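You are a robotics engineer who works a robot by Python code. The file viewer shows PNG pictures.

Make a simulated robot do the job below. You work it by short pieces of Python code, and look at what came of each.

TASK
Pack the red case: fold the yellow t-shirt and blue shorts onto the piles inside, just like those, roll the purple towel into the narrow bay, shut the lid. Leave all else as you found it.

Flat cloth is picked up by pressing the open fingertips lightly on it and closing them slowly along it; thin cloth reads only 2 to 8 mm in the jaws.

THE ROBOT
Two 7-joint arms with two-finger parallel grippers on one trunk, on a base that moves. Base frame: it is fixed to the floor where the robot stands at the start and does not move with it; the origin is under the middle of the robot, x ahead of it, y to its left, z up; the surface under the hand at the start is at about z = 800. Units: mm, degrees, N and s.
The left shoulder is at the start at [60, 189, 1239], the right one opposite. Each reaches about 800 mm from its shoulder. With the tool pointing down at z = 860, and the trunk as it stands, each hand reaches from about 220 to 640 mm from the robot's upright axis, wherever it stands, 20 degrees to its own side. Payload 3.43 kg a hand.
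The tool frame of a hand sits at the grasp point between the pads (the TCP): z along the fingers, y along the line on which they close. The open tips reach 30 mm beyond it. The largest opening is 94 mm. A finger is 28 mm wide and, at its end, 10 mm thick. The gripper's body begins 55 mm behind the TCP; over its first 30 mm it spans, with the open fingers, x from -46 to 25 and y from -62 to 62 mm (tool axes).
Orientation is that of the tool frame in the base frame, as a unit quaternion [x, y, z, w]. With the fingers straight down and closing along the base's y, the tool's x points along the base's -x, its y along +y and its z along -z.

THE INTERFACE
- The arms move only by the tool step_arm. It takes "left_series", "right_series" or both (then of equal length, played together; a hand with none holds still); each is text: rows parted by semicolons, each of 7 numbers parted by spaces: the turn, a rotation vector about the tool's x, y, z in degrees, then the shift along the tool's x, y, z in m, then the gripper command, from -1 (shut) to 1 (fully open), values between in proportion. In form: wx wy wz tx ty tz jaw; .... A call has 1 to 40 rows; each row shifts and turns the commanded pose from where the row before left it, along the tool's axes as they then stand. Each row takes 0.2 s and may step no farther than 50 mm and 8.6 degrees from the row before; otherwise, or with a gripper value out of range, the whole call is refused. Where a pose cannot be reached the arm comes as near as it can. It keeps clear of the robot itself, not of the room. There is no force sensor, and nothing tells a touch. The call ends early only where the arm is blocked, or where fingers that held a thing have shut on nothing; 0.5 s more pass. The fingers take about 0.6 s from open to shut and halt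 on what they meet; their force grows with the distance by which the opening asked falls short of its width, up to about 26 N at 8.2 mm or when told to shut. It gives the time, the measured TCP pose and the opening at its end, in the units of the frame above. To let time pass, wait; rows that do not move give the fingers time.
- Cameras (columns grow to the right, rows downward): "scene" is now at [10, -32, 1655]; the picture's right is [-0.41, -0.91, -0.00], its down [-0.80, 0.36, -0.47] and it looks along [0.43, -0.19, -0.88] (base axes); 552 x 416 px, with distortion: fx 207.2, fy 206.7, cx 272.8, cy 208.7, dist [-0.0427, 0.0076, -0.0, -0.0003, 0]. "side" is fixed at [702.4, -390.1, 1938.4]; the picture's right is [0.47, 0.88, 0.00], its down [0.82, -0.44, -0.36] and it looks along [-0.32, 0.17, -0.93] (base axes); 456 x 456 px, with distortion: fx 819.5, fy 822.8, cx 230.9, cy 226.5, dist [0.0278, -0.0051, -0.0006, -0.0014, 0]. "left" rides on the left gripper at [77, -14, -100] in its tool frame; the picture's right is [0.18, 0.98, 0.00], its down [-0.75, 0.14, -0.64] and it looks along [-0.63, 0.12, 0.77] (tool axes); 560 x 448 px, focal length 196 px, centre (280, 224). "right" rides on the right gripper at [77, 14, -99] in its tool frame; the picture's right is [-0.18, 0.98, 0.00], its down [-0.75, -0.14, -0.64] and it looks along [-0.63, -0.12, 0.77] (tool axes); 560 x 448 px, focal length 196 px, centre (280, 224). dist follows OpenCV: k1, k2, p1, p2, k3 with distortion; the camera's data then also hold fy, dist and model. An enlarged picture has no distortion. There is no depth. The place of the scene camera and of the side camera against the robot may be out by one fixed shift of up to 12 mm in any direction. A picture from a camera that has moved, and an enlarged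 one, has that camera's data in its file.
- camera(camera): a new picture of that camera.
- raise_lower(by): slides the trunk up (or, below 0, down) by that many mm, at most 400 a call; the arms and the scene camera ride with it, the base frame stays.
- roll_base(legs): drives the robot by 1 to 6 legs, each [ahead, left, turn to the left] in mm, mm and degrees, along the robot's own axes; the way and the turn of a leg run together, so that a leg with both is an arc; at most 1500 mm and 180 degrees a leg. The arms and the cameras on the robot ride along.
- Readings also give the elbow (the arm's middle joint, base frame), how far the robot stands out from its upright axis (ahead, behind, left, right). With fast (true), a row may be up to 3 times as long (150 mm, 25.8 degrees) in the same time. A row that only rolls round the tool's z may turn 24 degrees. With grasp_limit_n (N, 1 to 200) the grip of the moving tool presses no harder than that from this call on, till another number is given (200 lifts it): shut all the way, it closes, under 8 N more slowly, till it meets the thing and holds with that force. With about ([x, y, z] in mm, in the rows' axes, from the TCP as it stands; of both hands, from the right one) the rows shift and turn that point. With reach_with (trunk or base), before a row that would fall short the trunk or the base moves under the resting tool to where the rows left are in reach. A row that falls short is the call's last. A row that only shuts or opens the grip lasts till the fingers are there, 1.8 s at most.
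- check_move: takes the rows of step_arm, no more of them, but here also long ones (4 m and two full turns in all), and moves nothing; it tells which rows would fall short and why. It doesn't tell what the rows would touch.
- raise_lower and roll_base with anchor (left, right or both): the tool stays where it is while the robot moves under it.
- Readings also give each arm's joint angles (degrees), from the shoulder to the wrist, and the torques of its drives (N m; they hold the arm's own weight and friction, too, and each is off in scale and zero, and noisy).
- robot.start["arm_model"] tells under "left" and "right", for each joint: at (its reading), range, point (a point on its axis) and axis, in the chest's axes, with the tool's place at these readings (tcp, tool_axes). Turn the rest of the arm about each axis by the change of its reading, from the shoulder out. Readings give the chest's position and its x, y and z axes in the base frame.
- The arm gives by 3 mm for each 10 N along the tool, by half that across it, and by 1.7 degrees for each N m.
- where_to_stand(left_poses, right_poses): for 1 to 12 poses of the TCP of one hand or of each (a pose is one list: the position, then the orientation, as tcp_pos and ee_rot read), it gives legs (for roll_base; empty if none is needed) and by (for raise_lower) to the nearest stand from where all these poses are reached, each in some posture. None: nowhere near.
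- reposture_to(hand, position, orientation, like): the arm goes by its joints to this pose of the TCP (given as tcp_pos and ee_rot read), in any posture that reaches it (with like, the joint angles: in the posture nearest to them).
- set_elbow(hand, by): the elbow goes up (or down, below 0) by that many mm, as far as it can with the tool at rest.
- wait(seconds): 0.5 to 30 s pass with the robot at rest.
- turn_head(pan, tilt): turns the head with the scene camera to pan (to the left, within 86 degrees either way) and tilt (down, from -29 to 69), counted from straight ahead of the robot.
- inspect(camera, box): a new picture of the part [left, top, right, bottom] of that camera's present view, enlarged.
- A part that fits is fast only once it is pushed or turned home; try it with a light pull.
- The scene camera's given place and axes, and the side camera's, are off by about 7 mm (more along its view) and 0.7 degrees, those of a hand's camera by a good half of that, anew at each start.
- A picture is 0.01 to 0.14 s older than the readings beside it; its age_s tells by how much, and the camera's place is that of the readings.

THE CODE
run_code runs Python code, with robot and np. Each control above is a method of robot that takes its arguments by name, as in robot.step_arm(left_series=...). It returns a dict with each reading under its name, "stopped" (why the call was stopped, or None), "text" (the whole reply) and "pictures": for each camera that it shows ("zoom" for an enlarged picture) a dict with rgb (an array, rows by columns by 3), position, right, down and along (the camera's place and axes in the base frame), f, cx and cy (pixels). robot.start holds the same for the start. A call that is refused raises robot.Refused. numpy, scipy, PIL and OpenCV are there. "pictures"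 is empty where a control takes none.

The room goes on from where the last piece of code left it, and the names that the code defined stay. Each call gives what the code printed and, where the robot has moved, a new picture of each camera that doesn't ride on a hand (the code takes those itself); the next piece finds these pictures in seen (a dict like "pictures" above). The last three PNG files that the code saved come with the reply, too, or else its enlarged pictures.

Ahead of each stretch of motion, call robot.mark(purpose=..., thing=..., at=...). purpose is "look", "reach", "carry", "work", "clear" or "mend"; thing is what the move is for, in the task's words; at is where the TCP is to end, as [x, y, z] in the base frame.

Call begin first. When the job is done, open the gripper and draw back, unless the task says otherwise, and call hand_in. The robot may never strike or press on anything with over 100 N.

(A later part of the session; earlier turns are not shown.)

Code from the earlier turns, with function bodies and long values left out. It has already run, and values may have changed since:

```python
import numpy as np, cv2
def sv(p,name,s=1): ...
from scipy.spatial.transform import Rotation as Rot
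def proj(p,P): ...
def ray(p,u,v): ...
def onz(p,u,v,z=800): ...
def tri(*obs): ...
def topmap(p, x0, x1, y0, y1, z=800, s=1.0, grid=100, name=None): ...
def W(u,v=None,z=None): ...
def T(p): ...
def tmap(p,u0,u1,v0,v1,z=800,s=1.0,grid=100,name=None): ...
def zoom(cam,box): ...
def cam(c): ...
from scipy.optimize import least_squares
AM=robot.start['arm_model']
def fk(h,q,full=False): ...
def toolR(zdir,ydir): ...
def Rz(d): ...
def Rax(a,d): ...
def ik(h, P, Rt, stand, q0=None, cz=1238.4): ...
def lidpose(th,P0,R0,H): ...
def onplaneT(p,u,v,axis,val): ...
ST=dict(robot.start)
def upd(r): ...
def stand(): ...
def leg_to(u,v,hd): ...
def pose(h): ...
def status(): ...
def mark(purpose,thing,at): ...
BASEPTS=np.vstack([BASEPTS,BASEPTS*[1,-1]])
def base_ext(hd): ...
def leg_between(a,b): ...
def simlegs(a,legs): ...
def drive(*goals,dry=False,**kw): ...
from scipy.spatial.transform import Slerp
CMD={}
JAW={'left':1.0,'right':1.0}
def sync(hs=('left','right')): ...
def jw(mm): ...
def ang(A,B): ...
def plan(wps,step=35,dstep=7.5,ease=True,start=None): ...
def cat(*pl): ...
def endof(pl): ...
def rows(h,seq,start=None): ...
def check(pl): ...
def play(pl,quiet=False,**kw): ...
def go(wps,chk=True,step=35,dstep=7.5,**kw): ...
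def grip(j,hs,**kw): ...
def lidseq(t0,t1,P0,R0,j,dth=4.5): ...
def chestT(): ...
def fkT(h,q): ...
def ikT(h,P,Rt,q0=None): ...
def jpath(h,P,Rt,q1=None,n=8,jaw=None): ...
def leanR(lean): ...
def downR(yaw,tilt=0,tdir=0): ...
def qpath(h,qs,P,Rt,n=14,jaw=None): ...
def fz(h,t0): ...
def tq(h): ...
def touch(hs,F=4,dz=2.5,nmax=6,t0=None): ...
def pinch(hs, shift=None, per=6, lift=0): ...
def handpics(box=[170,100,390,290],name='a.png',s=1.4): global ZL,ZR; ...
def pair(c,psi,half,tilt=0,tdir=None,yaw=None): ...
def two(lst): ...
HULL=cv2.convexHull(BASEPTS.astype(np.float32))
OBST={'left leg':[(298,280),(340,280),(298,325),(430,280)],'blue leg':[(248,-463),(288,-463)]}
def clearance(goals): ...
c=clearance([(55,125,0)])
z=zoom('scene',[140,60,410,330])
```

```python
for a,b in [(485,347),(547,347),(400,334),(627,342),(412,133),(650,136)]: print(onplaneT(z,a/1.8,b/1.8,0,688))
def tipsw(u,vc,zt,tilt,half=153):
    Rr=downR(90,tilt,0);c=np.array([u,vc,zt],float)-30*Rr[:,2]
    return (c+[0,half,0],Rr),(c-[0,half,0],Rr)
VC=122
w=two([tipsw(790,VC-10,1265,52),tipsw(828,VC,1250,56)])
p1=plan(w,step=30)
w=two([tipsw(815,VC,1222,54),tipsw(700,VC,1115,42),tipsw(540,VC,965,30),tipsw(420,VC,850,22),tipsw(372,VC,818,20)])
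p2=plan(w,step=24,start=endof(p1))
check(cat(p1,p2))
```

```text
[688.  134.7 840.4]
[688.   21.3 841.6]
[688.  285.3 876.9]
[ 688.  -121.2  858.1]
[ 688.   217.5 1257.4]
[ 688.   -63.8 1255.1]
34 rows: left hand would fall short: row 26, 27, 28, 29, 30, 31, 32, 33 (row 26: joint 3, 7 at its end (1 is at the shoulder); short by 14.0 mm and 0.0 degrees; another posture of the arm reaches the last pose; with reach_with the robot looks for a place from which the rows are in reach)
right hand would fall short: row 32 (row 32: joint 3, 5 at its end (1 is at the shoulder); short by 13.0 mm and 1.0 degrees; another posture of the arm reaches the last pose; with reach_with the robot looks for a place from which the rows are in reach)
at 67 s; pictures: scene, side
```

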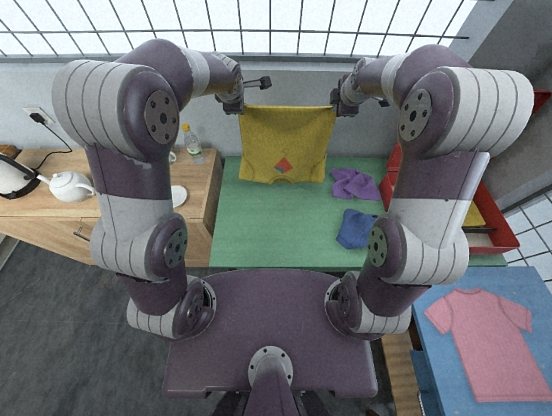

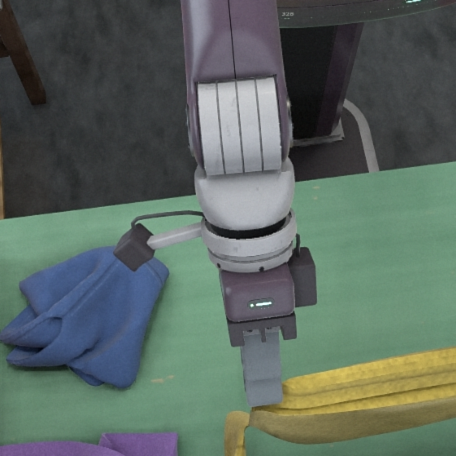

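```python
def shoulder(h):
    c,Rc=chestT();return c+Rc@np.array(AM[h]['point'][1])
def armyaw(h,P):
    d=np.array(P,float)-shoulder(h);return np.degrees(np.arctan2(d[1],d[0]))
def tipP(h,tip,yaw,tilt=0,tdir=None):
    """pose from the fingertip's place; the tool leans outward in the arm's plane"""
    Rr=downR(yaw,tilt,armyaw(h,tip) if tdir is None else tdir);return (np.array(tip,float)-30*Rr[:,2],Rr)
def tipsw(u,vc,zt,tilt,half=153):
    return tipP('left',[u,vc+half,zt],90,tilt),tipP('right',[u,vc-half,zt],90,tilt)
p1=plan(two([tipsw(785,VC-10,1255,52),tipsw(828,VC,1236,56)]),step=30)
p2=plan(two([tipsw(815,VC,1214,54),tipsw(700,VC,1110,42),tipsw(540,VC,962,30),tipsw(420,VC,850,22),tipsw(372,VC,818,20)]),step=24,start=endof(p1))
if check(cat(p1,p2)):
    mark('work','yellow t-shirt',[362,275,846])
    play(p1);play(p2)
    z=zoom('scene',[180,130,400,290]);sv(z,'a.png',1.8)
    L=cam('left');R=cam('right');sv(np.hstack([L['rgb'],R['rgb']]),'b.png',1.5)
```

```text
34 rows: every row is in reach
left at [ 803.1  277.6 1252.5] err [-0.1  1.4 -0.3] ang 0.4 w 3.3 q [-3.2, 47.9, -3.1, 66.6, 1.4, 12.3, 91.7] t 69.5
right at [ 803.6  -31.1 1252.9] err [0.4 1.1 0.1] ang 0.4 w 4.3 q [-2.6, 44.2, 3.8, 63.1, -2.1, 13.0, -84.7] t 69.5
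left at [361.3 276.1 845.6] err [-0.5 -0.3 -0.6] ang 0.2 w 3.0 q [-8.2, 54.0, 37.8, 118.1, -0.2, -50.2, 97.8] t 76.4
right at [362.  -30.1 846.9] err [0.2 2.3 0.7] ang 0.3 w 4.3 q [-8.7, 31.2, 70.1, 97.1, 1.1, -38.5, -81.5] t 76.4
at 76 s; pictures: scene, side, a.png, b.png
```

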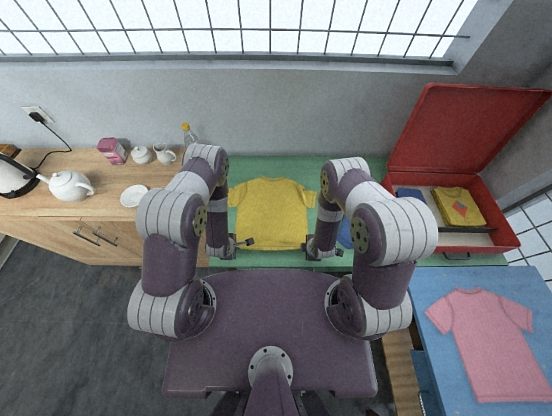

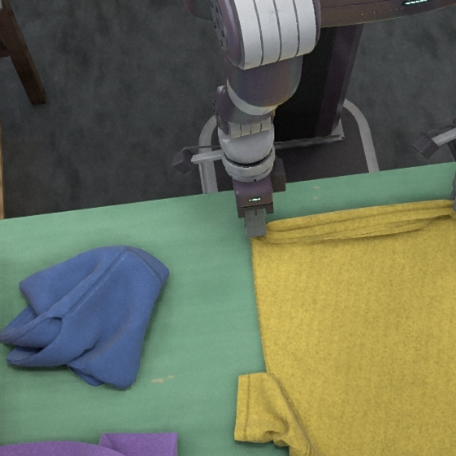

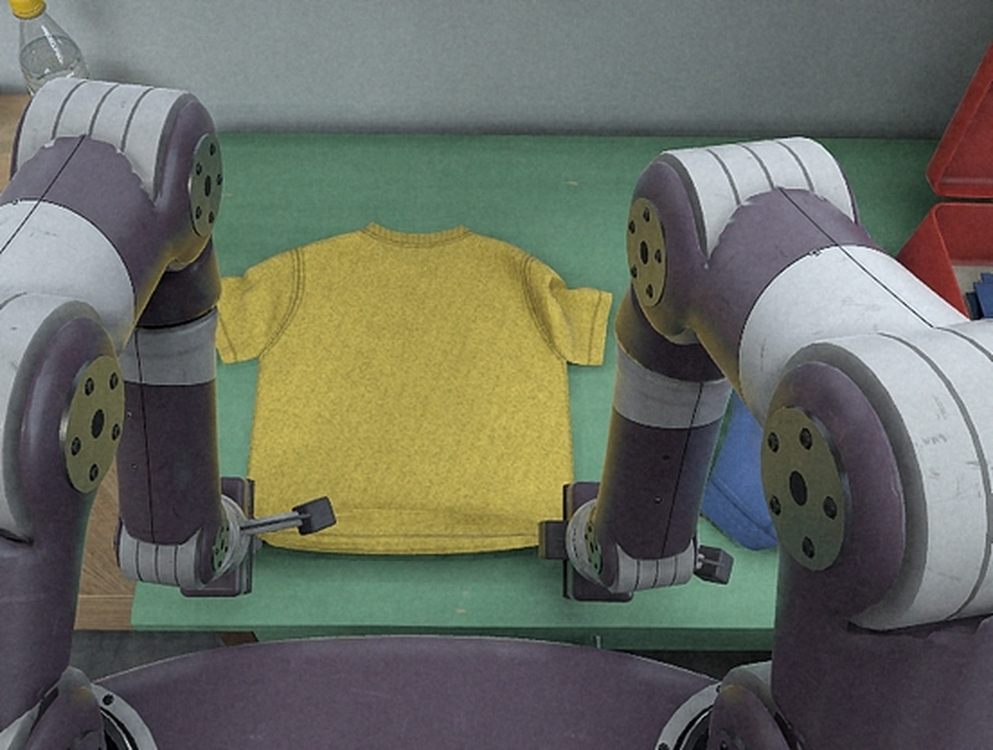

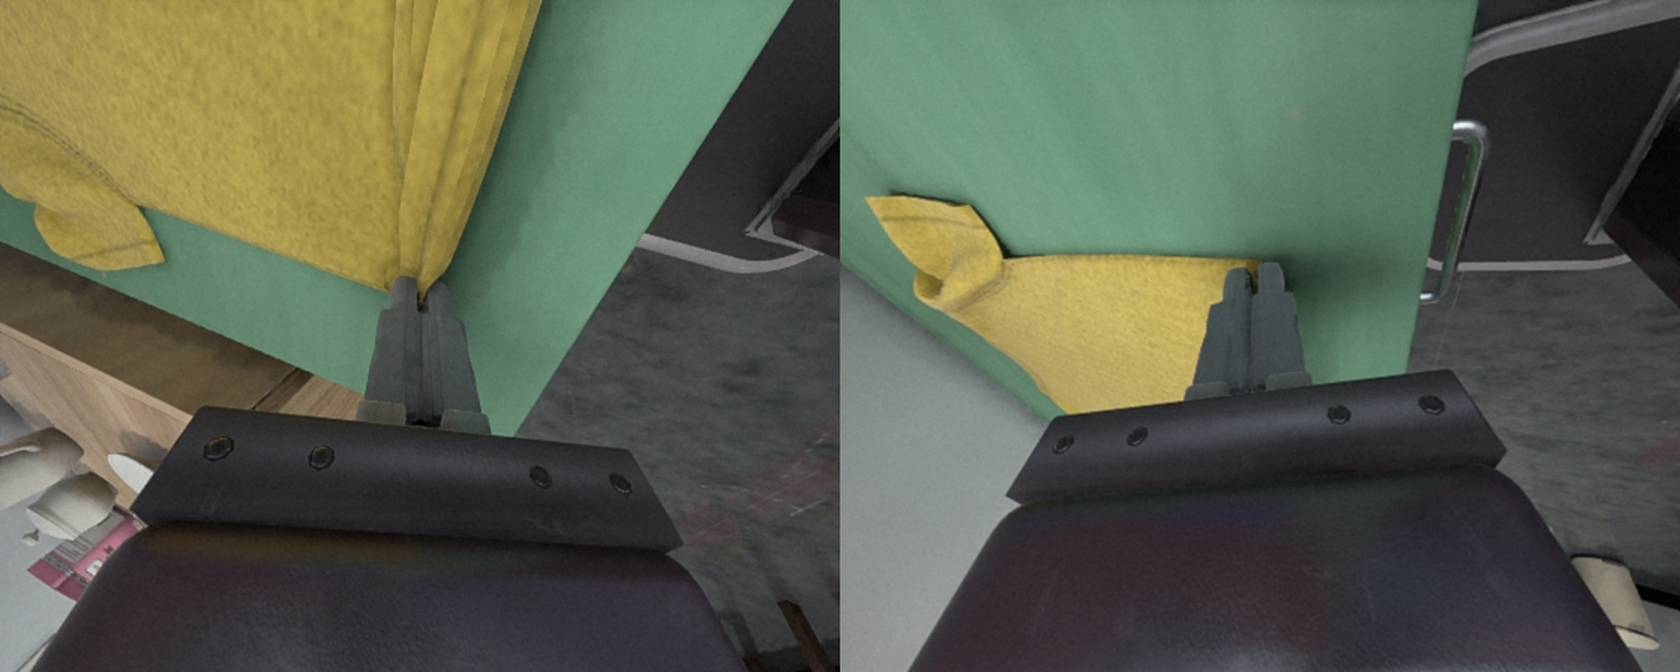

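```python
mark('clear','yellow t-shirt',[350,275,850])
play({h:[(CMD[h][0]+[-4,0,2],CMD[h][1],jw(18)),(CMD[h][0]+[-10,0,3],CMD[h][1],jw(32))] for h in('left','right')})
handpics([130,40,430,280])
z=zoom('side',[230,150,456,330]);sv(z,'b.png',2)
```

```text
left at [352.  276.3 849.5] err [ 0.2 -0.1  0.3] ang 0.2 w 32.0 q [-8.5, 53.4, 39.0, 119.5, 0.0, -52.0, 98.0] t 77.2
right at [352.3 -30.5 849.9] err [0.4 2.  0.7] ang 0.3 w 32.3 q [-9.1, 30.2, 71.1, 98.7, 1.2, -40.0, -81.2] t 77.2
at 77 s; pictures: scene, side, a.png, b.png
```

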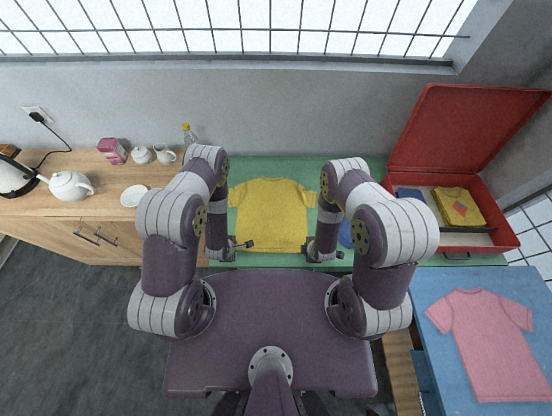

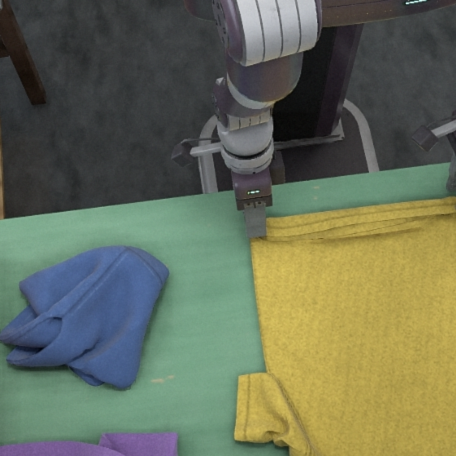

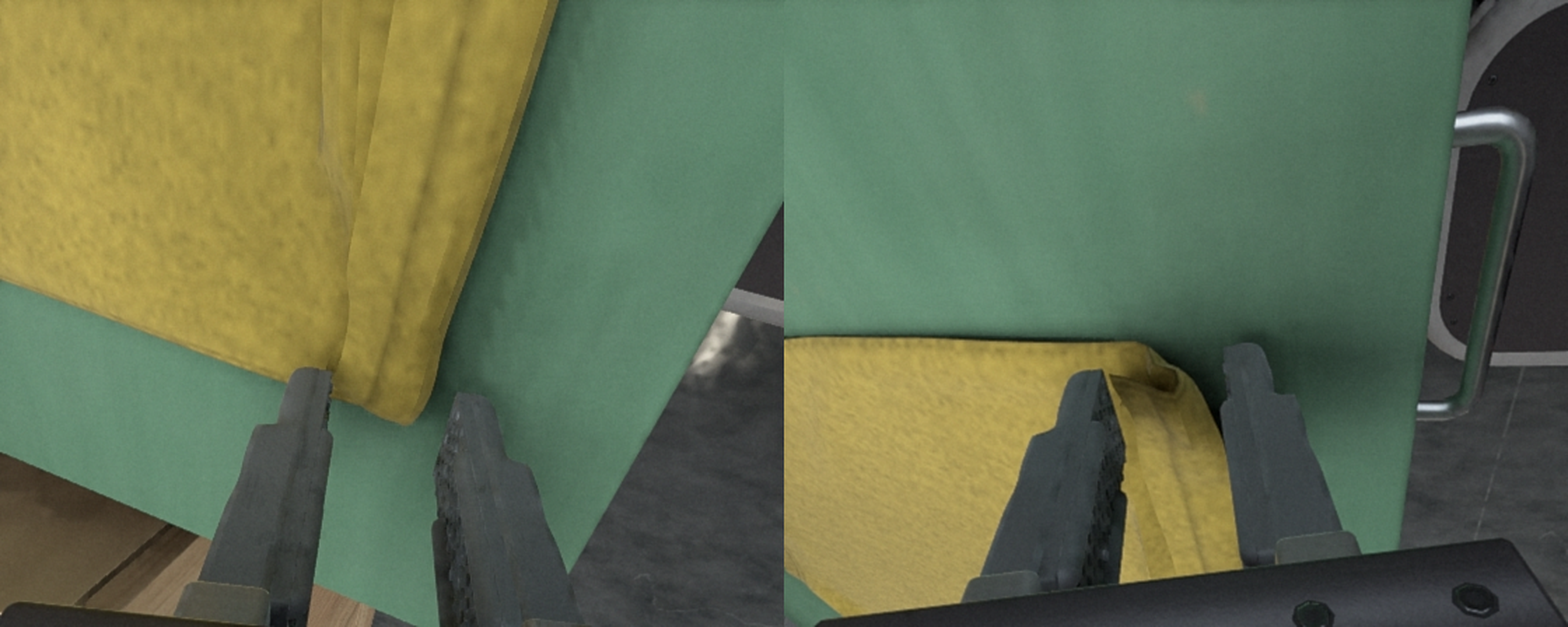

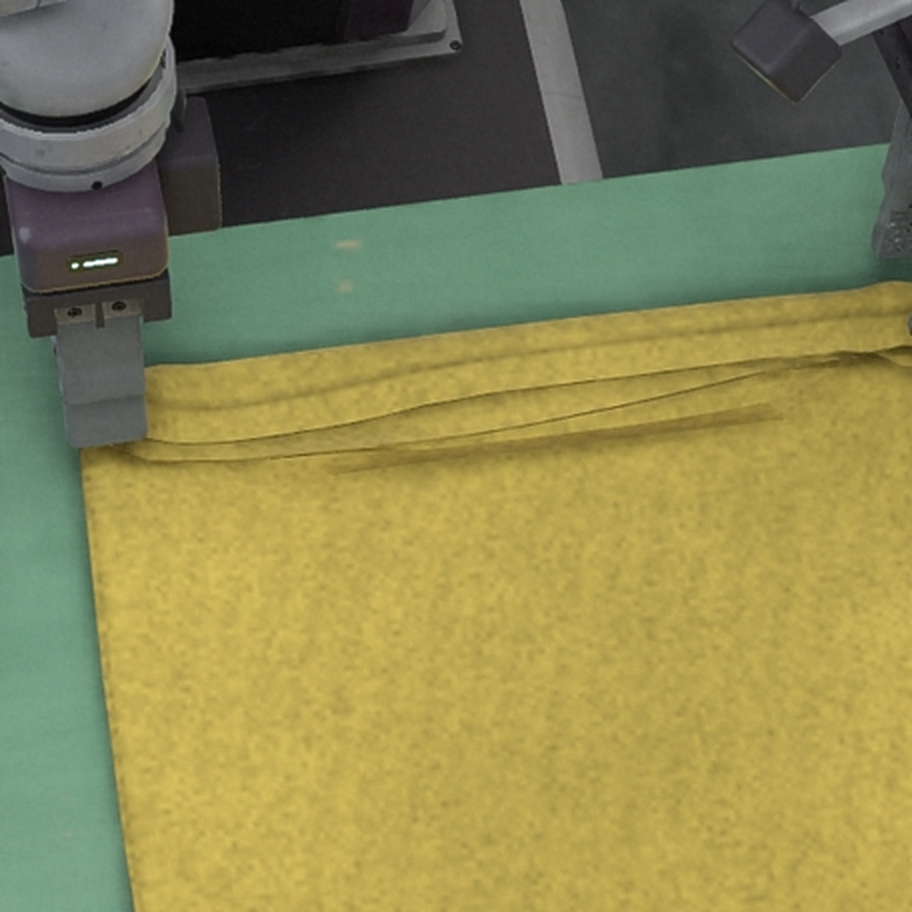

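```python
zsd=zoom('side',[200,130,456,386]);a=tmap(zsd,290,560,-100,250,z=810,s=3,grid=25);sv(a,'a.png')
L=cam('left');R=cam('right')
print(T(onz(ZL,338/1.4,385/1.4,812)),T(onz(ZL,425/1.4,410/1.4,808)),T(onz(ZL,392/1.4,20/1.4,812)),T(onz(ZL,555/1.4,5/1.4,808)))
print(T(onz(ZR,(1108-784)/1.4,378/1.4,812)),T(onz(ZR,(1195-784)/1.4,385/1.4,808)))
```

```text
[382.4 279.7 812. ] [354. 280. 808.] [382.5 191.5 812. ] [349.8 183.4 808. ]
[389.7 -29.9 812. ] [361.9 -25.2 808. ]
at 77 s; pictures: a.png
```

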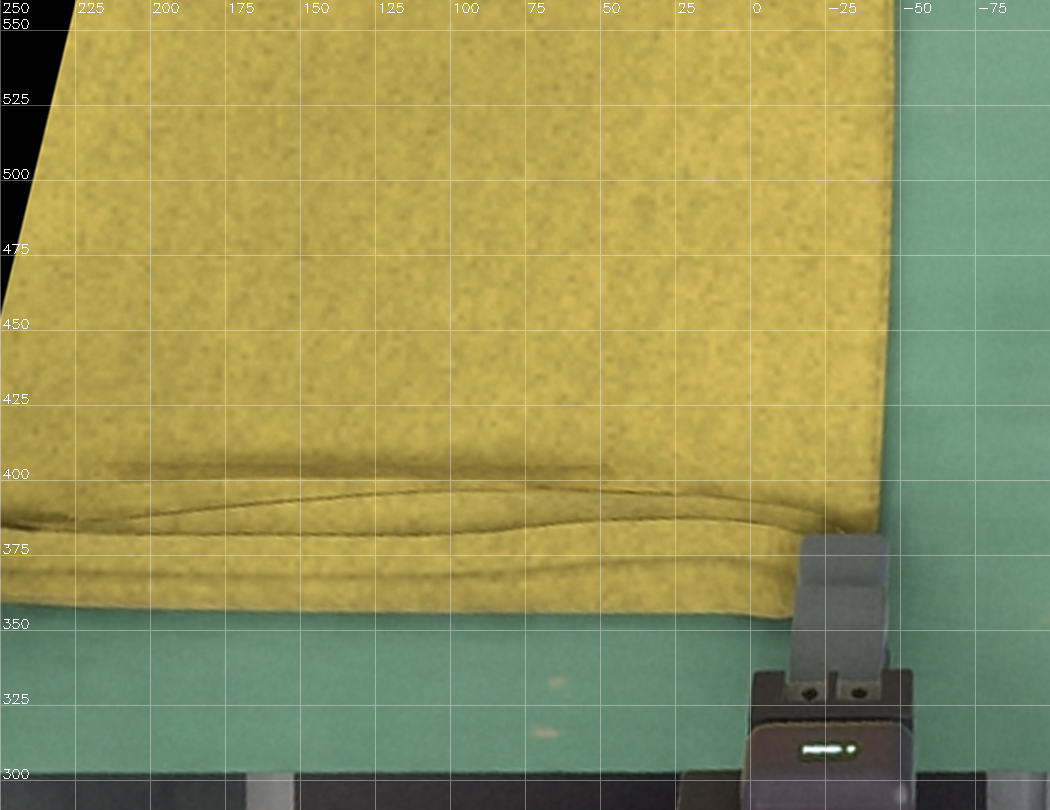

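```python
def fingerP(h,edge,yaw,tilt,w,side,tdir=None):
    """pose from the inner tip edge of the finger on the tool's side*y"""
    Rr=downR(yaw,tilt,armyaw(h,edge) if tdir is None else tdir);return (np.array(edge,float)-30*Rr[:,2]-side*w/2*Rr[:,1],Rr,jw(w))
zs_={'left':807.5,'right':810};vs_={'left':270,'right':-24}
w1={h:[fingerP(h,[397,vs_[h],zs_[h]+16],90,3,48,-1),fingerP(h,[404,vs_[h],zs_[h]],90,-10,56,-1)] for h in zs_}
p1=plan(w1,step=20)
w2={h:[fingerP(h,[365,vs_[h],zs_[h]],90,-10,56,-1),fingerP(h,[325,vs_[h],zs_[h]+2],90,-10,56,-1),fingerP(h,[305,vs_[h],zs_[h]+12],90,-10,56,-1)] for h in zs_}
p2=plan(w2,step=14,start=endof(p1))
if check(cat(p1,p2)):
    mark('mend','yellow t-shirt',p2['left'][-1][0])
    play(cat(p1,p2))
    zsd=zoom('side',[200,130,456,386]);a=tmap(zsd,290,560,-100,250,z=808,s=3,grid=25);sv(a,'a.png')
    handpics([130,0,430,240],'b.png')
```

```text
15 rows: every row is in reach
left at [283.7 268.8 854. ] err [ 1.2 -0.   0.2] ang 0.5 w 55.1 q [-13.4, 23.8, 73.0, 91.7, 20.7, 1.6, 82.3] t 80.6
right at [283.5 -20.4 857.2] err [1.  2.4 0.9] ang 0.2 w 55.1 q [-14.6, 21.5, 75.0, 91.5, 15.5, 2.0, -90.1] t 80.6
at 81 s; pictures: scene, side, a.png, b.png
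```

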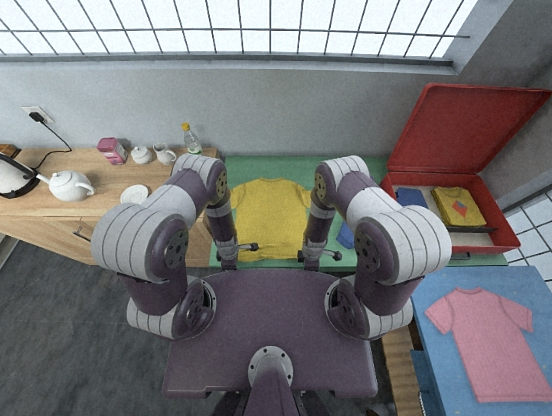

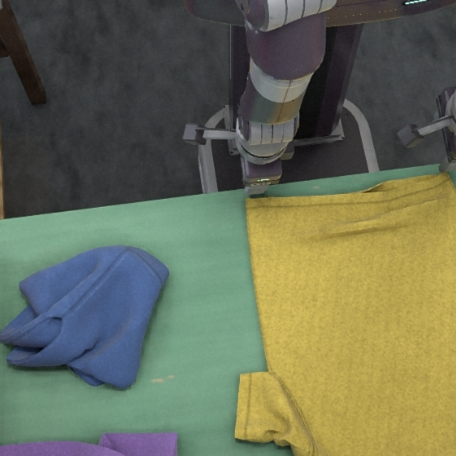

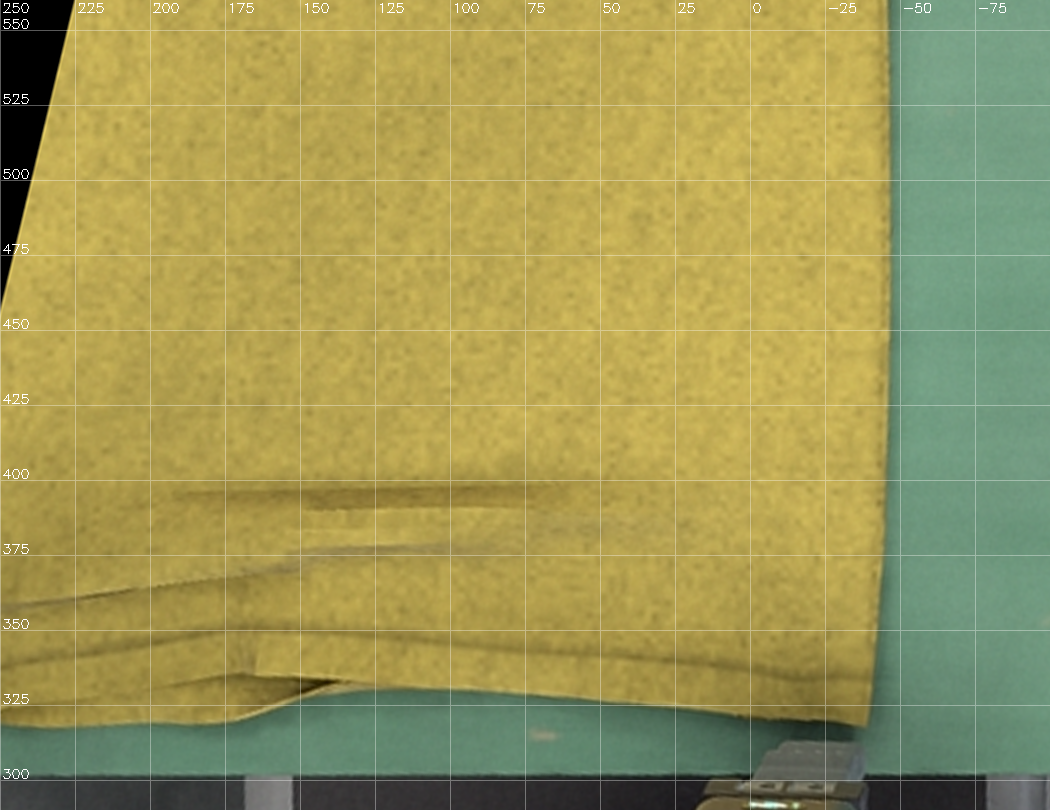

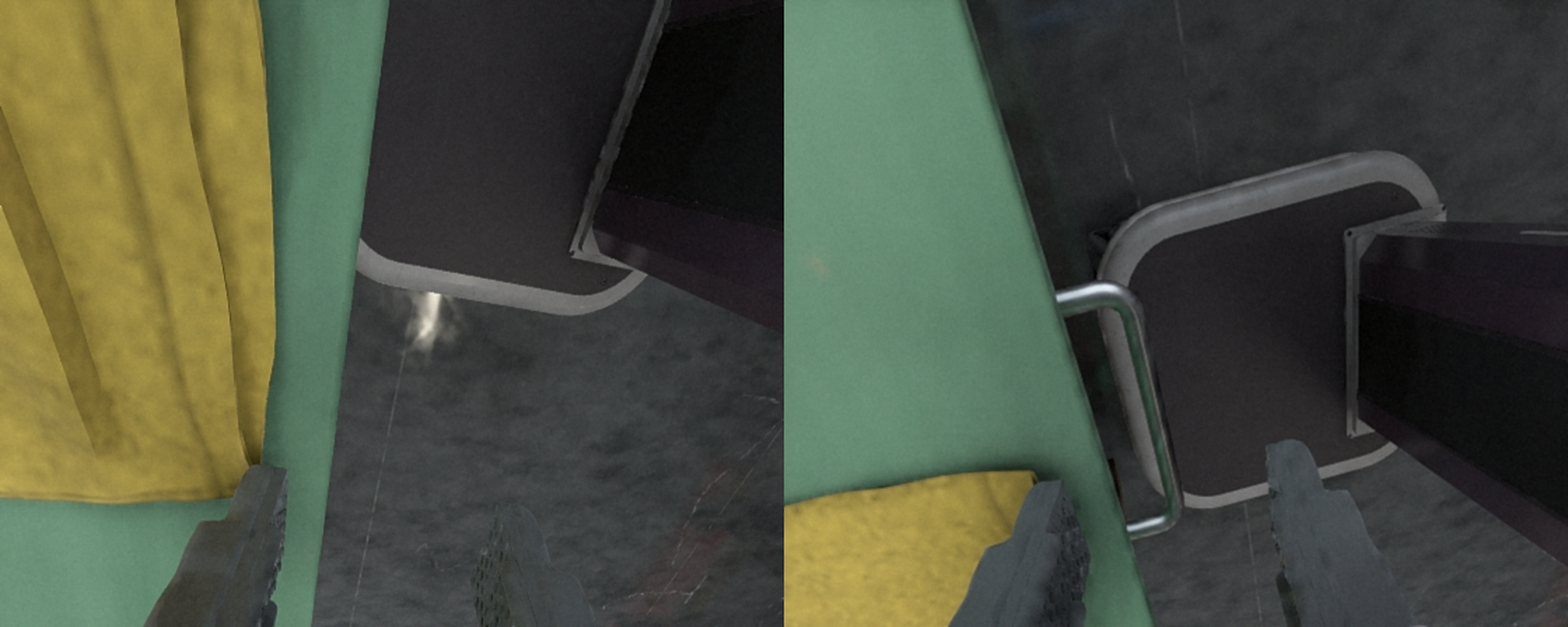

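```python
zsc=zoom('scene',[195,150,355,275]);SD=cam('side')
a=tmap(zsc,280,830,-160,400,z=806,s=1.7,grid=50);sv(a,'a.png')
zsd=zoom('side',[210,340,350,456]);b=tmap(zsd,520,700,-140,40,z=808,s=4.5,grid=20);sv(b,'b.png')
```

```text
at 81 s; pictures: a.png, b.png
```

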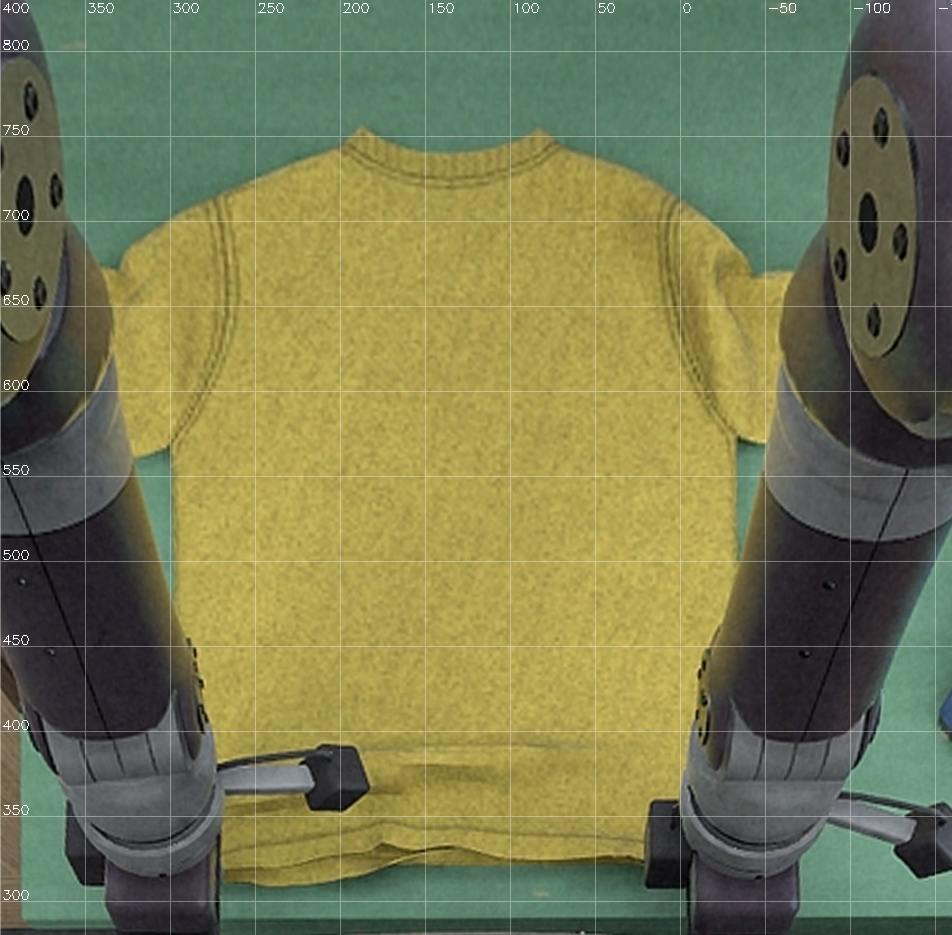

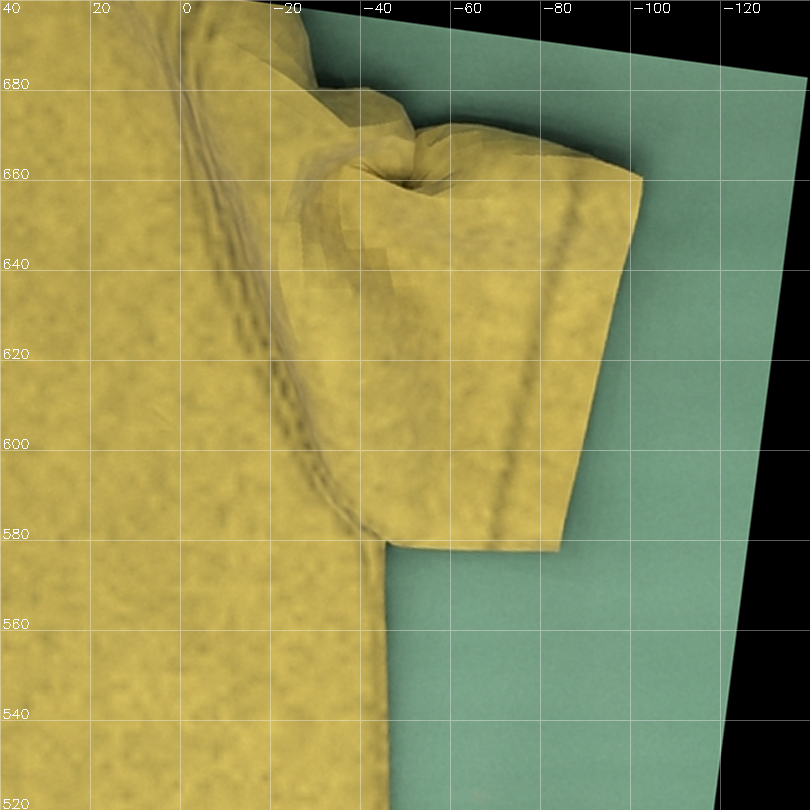

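```python
RL1=downR(90);RR1=downR(78)
pre=plan({'left':[([310,220,895],downR(90,-4,armyaw('left',[310,220,0])),jw(45)),([345,20,900],RL1,jw(40)),([346,-36,862],RL1,jw(40))],
          'right':[([350,-30,900],downR(88,-4,armyaw('right',[350,-30,0])),jw(45)),([600,-84,905],RR1,jw(40)),([638,-91,872],RR1,jw(40))]},step=42)
def foldpath(E0,E1,R0,R1,Eoff,hgt,n=8,ph0=0):
    E0=np.array(E0,float);E1=np.array(E1,float);sl=Slerp([0,1],Rot.from_matrix([R0,R1]));out=[]
    for s in np.linspace(0,1,n+1)[1:]:
        f=(1-np.cos(np.pi*s))/2;E=E0+(E1-E0)*f+np.array([0,0,hgt*np.sin(np.pi*s)]);Rr=sl(s).as_matrix()
        out.append((E-Rr@np.array(Eoff,float),Rr,-1))
    return out
EO=[-14,0,30]
RL2=Rax([1,0,0],-40)@RL1; RR2=Rax([0,1,0],-25)@Rax([1,0,0],-25)@downR(118)
print(RL2[:,2].round(2).tolist(),RR2[:,2].round(2).tolist())
def sidefold1(PL,PR):
    return {'left':foldpath(PL+RL1@EO,[346,79,816],RL1,RL2,EO,42),'right':foldpath(PR+RR1@EO,[628,153,820],RR1,RR2,EO,100)}
PL=np.array([346,-36,833.]);PR=np.array([638,-91,834.])
st={'left':(PL,RL1,-1),'right':(PR,RR1,-1)}
fp=plan(sidefold1(PL,PR),step=22,dstep=6,start=st)
if check(cat(pre,{h:[st[h]] for h in st},fp)):
    mark('reach','yellow t-shirt',PR);play(pre)
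    L=cam('left');R=cam('right')
    a=tmap(L,290,430,-110,50,z=806,s=4,grid=20);b=tmap(R,570,710,-170,-10,z=810,s=4,grid=20);sv(np.hstack([a,b]),'b.png');sv(np.hstack([L['rgb'],R['rgb']]),'a.png',1.5)
```

```text
[0.0, -0.64, -0.77] [0.38, -0.42, -0.82]
30 rows: every row is in reach
left at [345.9 -36.  862.3] err [-0.1  0.   0.3] ang 0.3 w 41.2 q [-56.5, 50.2, 39.7, 67.6, 0.1, 22.6, 146.1] t 84.8
right at [638.3 -90.  873.2] err [0.3 1.  1.2] ang 0.4 w 41.6 q [2.8, 86.3, -13.6, 66.6, -0.2, 40.9, -80.2] t 84.8
at 85 s; pictures: scene, side, b.png, a.png
```

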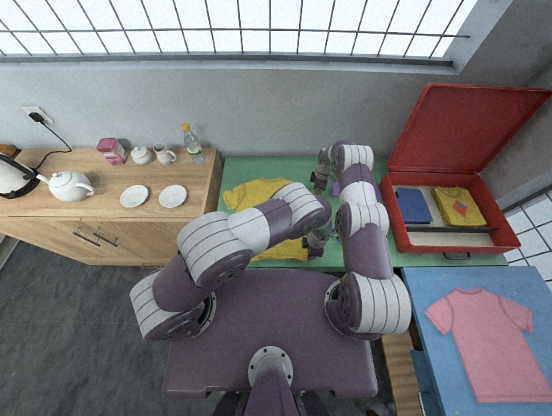

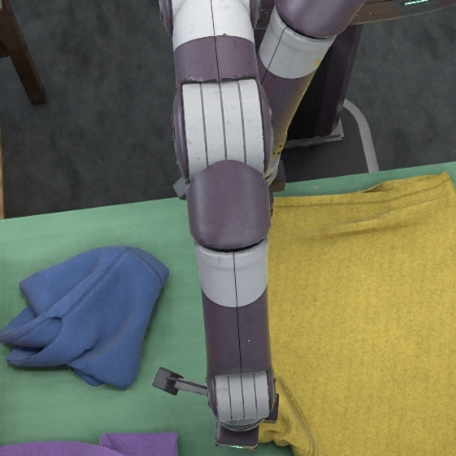

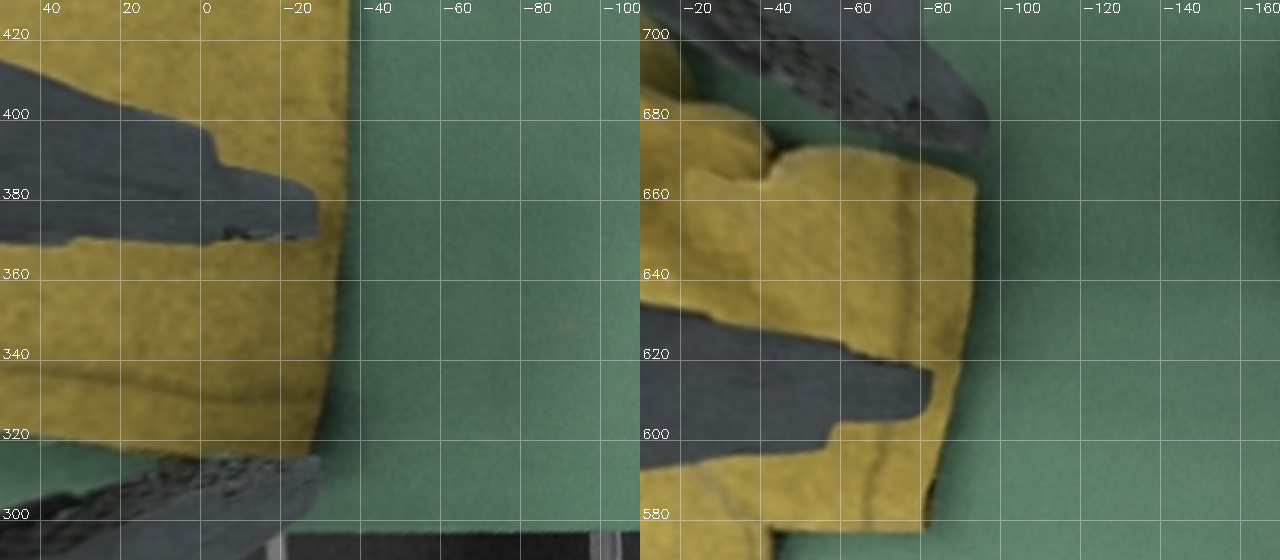

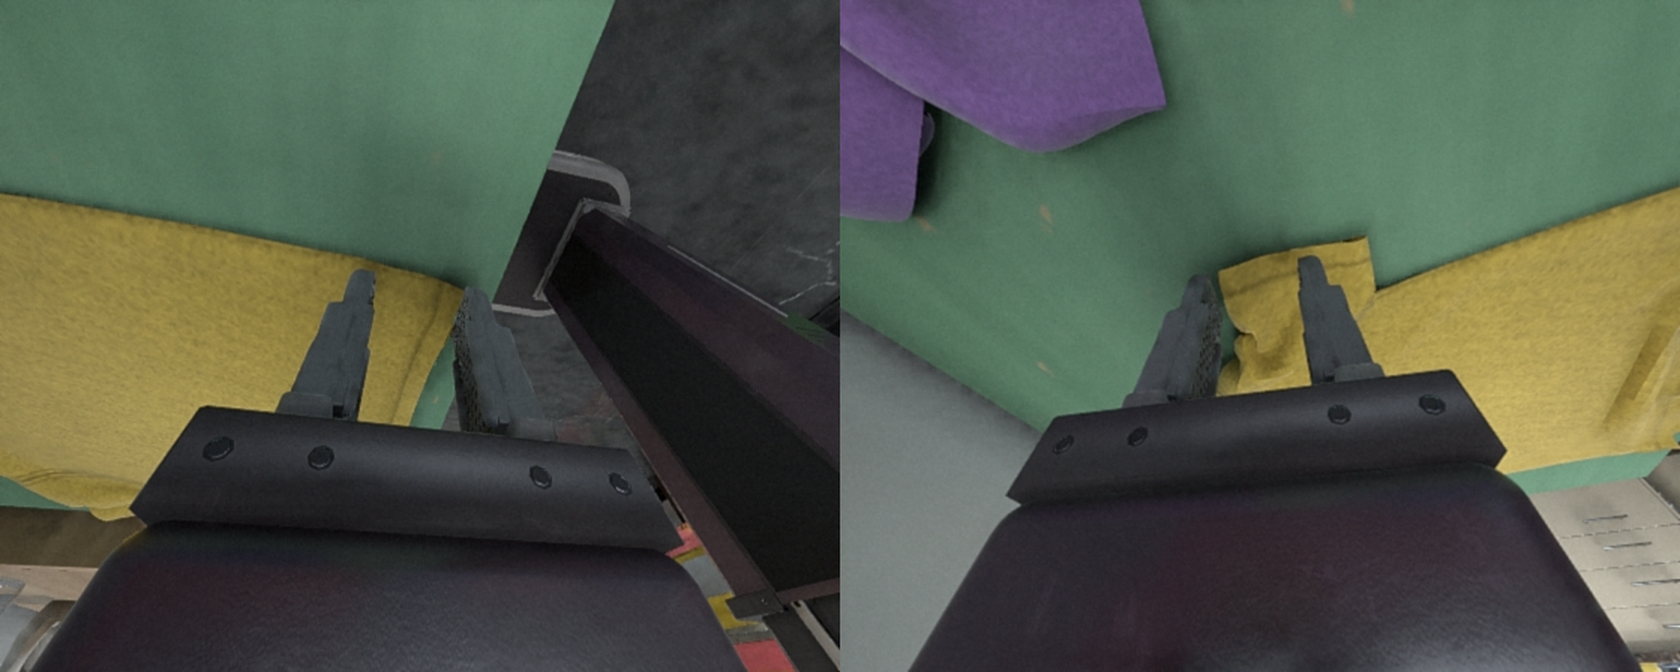

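```python
handpics([220,150,340,246],'a.png',1.4)
ims=[]
for h,zp in (('left',ZL),('right',ZR)):
    P,Rr=pose(h);w=ST[h+'_gripper_width'];im=cv2.resize(zp['rgb'],None,fx=1.4,fy=1.4)
    for sy in(-1,1):
        for x in(14,-14):
            for zz in (30,15):
                uv=proj(zp,W(P+Rr@[x,sy*w/2,zz]))*1.4; cv2.circle(im,tuple(int(a) for a in uv),4,(255,0,0) if zz==30 else (0,255,255),-1);print(h,sy,x,zz,uv)
    ims.append(im)
sv(np.hstack(ims),'a.png')
```

```text
left -1 14 30 [223.9 153.2]
left -1 14 15 [208.4 220.2]
left -1 -14 30 [200.1 363.5]
left -1 -14 15 [184.6 439.1]
left 1 14 30 [590.9 217.4]
left 1 14 15 [608.  287.5]
left 1 -14 30 [527.7 414.3]
left 1 -14 15 [537.9 491.3]
right -1 14 30 [188.3 202.8]
right -1 14 15 [170.1 272. ]
right -1 -14 30 [251.5 401.3]
right -1 -14 15 [240.3 477.5]
right 1 14 30 [559.3 139.4]
right 1 14 15 [574.  205.6]
right 1 -14 30 [582.5 351.4]
right 1 -14 15 [597.2 426.3]
at 85 s; pictures: a.png
```

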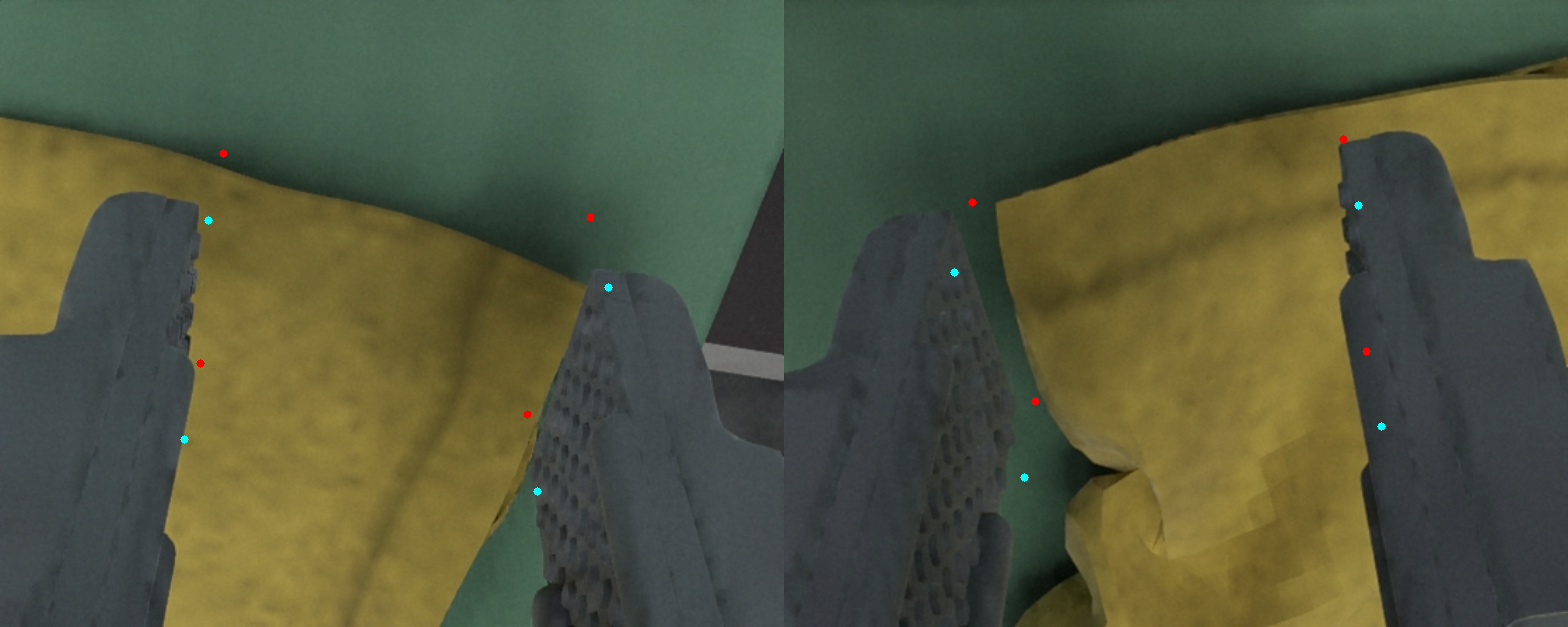

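```python
OBS={'left':[((14,-1),(197,203)),((14,1),(594,268)),((-14,1),(533,460))],'right':[((14,-1),(166,210)),((14,1),(558,143)),((-14,-1),(230,410))]}
CO={}
for h,zp in (('left',ZL),('right',ZR)):
    P,Rr=pose(h);w=ST[h+'_gripper_width']
    def f(x):
        p=dict(zp);p['position']=zp['position']+W(Rr@x[:3])
        return np.r_[np.concatenate([proj(p,W(P+Rr@[a,s*(w+x[3])/2,30]))*1.4-np.array(o) for (a,s),o in OBS[h]]),x[2]*6]
    s=least_squares(f,np.zeros(4));print(h,s.x,s.fun);CO[h]=s.x[:3]
def fixcam(c,p):
    if c in CO:
        p=dict(p);p['position']=p['position']+W(pose(c)[1]@CO[c])
    return p
def zoom(c,box): return fixcam(c,robot.inspect(camera=c,box=[int(b) for b in box])['pictures']['zoom'])
def cam(c): return fixcam(c,robot.camera(camera=c)['pictures'][c])
L=cam('left');R=cam('right')
a=tmap(L,290,430,-110,50,z=806,s=4,grid=20);b=tmap(R,570,710,-170,-10,z=815,s=4,grid=20);sv(np.hstack([a,b]),'b.png')
zsd=zoom('side',[210,340,350,456])
print('cuff top corner',T(tri((fixcam('right',ZR),(997-784)/1.4,202/1.4),(SD,*proj(SD,W(660.5,-102.5,808))))[0]))
```

```text
left [6.4 0.  0.1 4.6] [-0.   0.1  0.5  2.5 -0.5 -3.2  0.7]
right [0.5 1.5 0.1 2.6] [-0.8  0.9  0.1  0.8  0.7 -2.2  0.4]
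cuff top corner [ 660.3 -100.6  822.1]
at 85 s; pictures: b.png
```

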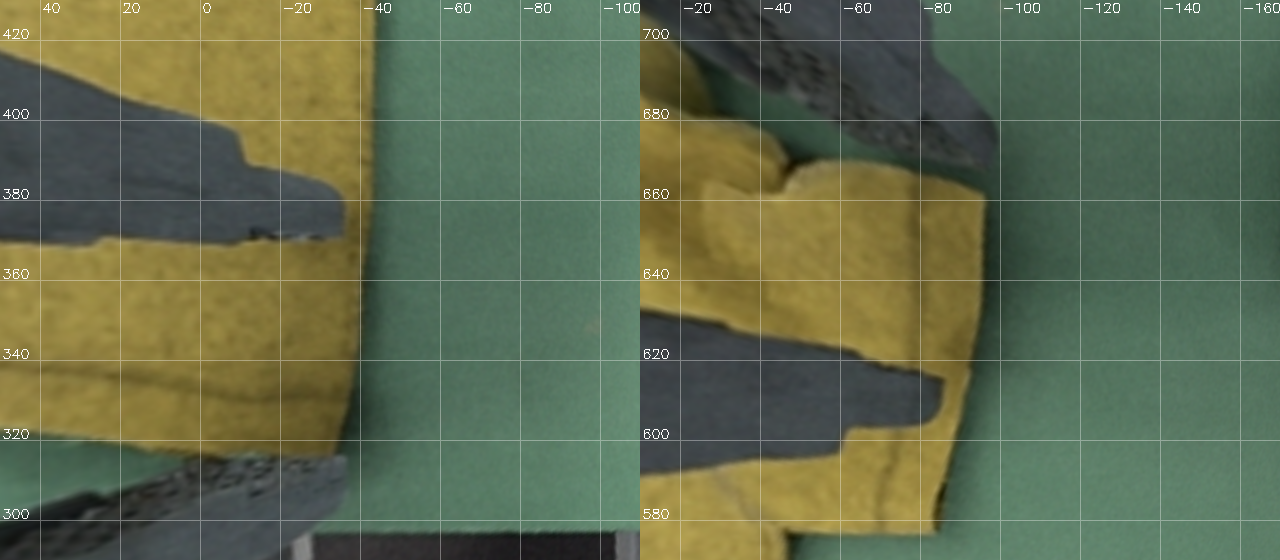

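```python
def press(targets,F=5,zg=833,Rs=None,step=16):
    hs=list(targets);t0={h:tq(h) for h in hs}
    zg=zg if isinstance(zg,dict) else {h:zg for h in hs}
    go({h:[([targets[h][0],targets[h][1],CMD[h][0][2]*0.4+zg[h]*0.6],None if Rs is None else Rs[h]),([targets[h][0],targets[h][1],zg[h]],None)] for h in hs},step=step,chk=False,quiet=True)
    for i in range(5):
        e={h:pose(h)[0][2]-CMD[h][0][2] for h in hs};f={h:fz(h,t0[h]) for h in hs}
        print({h:'cmd %.1f err %.1f F %.1f'%(CMD[h][0][2],e[h],f[h]) for h in hs})
        act=[h for h in hs if e[h]<2.2 and f[h]<F+2]
        if not act: break
        play({h:[(CMD[h][0]-[0,0,max(1.5,3.0-max(e[h],0))],CMD[h][1],JAW[h])] for h in act},quiet=True)
def pinch(hs,shift=None,per=7,lift=0):
    w0=max((JAW[h]+1)*47 for h in hs);n=max(1,int(np.ceil((w0-13)/per)));pl={}
    for h in hs:
        w=(JAW[h]+1)*47;s=np.zeros(3) if not shift or h not in shift else np.array(shift[h],float)
        ws=np.linspace(w,13,n+1)[1:]
        pl[h]=[(CMD[h][0]+s*(w-x)/(w-4),CMD[h][1],jw(x)) for x in ws]+[(CMD[h][0]+s+[0,0,lift],CMD[h][1],-1)]
    return play(pl)
mark('reach','yellow t-shirt',[632,-86,832])
press({'left':(346,-32),'right':(632,-87)},zg={'left':831,'right':832})
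pinch(['left','right'],shift={'left':[8,0,0],'right':[-3,0,0]})
handpics()
```

```text
{'left': 'cmd 831.0 err 1.3 F 1.0', 'right': 'cmd 832.0 err 4.2 F 7.9'}
{'left': 'cmd 829.3 err 2.8 F 5.2', 'right': 'cmd 832.0 err 4.2 F 8.1'}
left at [355.  -33.1 832.1] err [ 1.  -1.1  2.8] ang 0.4 w 4.0 q [-55.1, 56.6, 38.6, 63.2, 0.3, 21.7, 144.7] t 88.1
right at [631.6 -85.7 836.3] err [2.6 1.3 4.3] ang 0.4 w 5.9 q [2.4, 90.4, -12.0, 63.6, 0.0, 37.7, -79.5] t 88.1
at 88 s; pictures: scene, side, a.png
```

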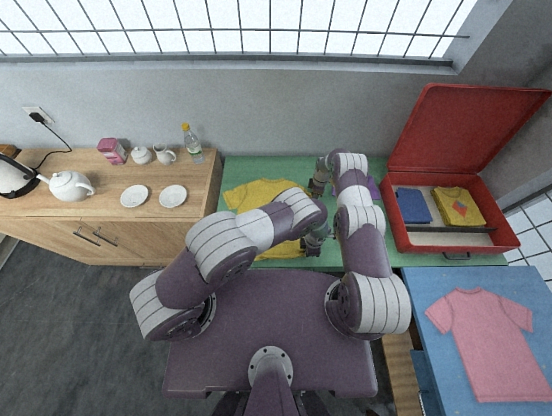

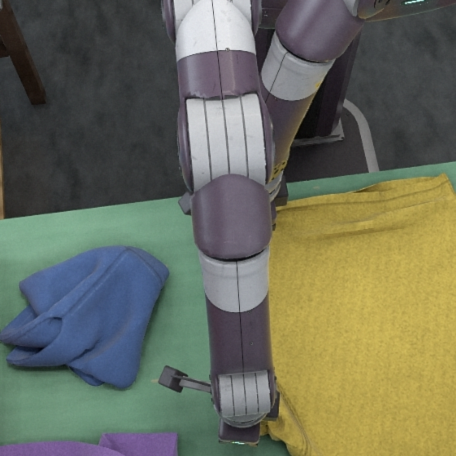

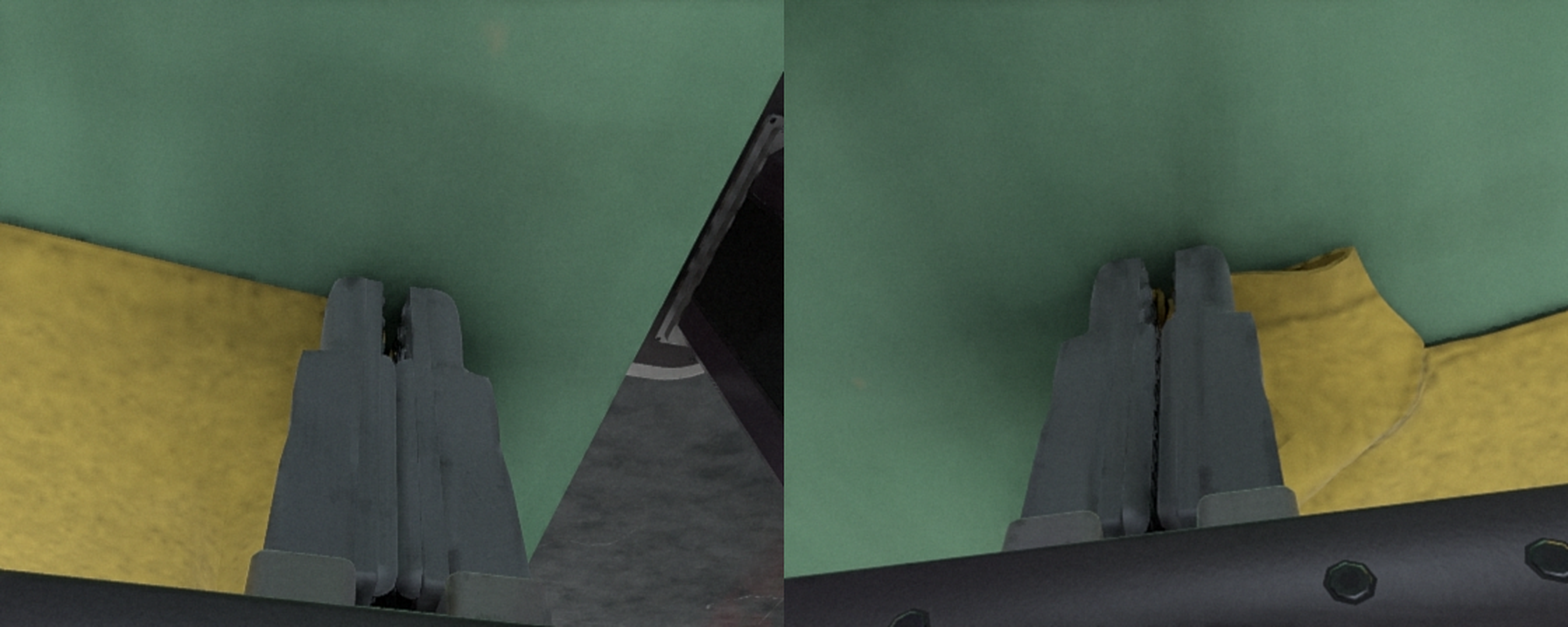

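```python
w={'left':foldpath(CMD['left'][0]+RL1@EO+[0,0,3],[346,76,816],RL1,RL2,EO,42),'right':foldpath(CMD['right'][0]+RR1@EO+[0,0,4],[626,148,822],RR1,RR2,EO,100)}
fp=plan(w,step=20,dstep=6)
if check(fp):
    mark('work','yellow t-shirt',fp['right'][-1][0]);play(fp)
    L=cam('left');R=cam('right');sv(np.hstack([L['rgb'],R['rgb']]),'a.png',1.5)
    zsc=zoom('scene',[195,150,355,275]);SD=cam('side')
    a=tmap(zsc,280,830,-160,400,z=806,s=1.4,grid=50);b=tmap(SD,280,830,-160,300,z=808,s=1.4,grid=50);sv(np.hstack([a,b]),'b.png')
```

```text
19 rows: every row is in reach
left at [346.8  84.6 848.8] err [0.8 0.  0.8] ang 0.2 w 4.0 q [-22.5, 25.8, 93.0, 55.8, 105.9, 38.2, 8.1] t 92.4
right at [618.3 151.8 854.6] err [0.  2.3 0.4] ang 0.2 w 3.6 q [-35.4, 92.4, -6.3, 53.2, -49.6, 48.5, -40.1] t 92.4
at 94 s; pictures: scene, side, a.png, b.png
```

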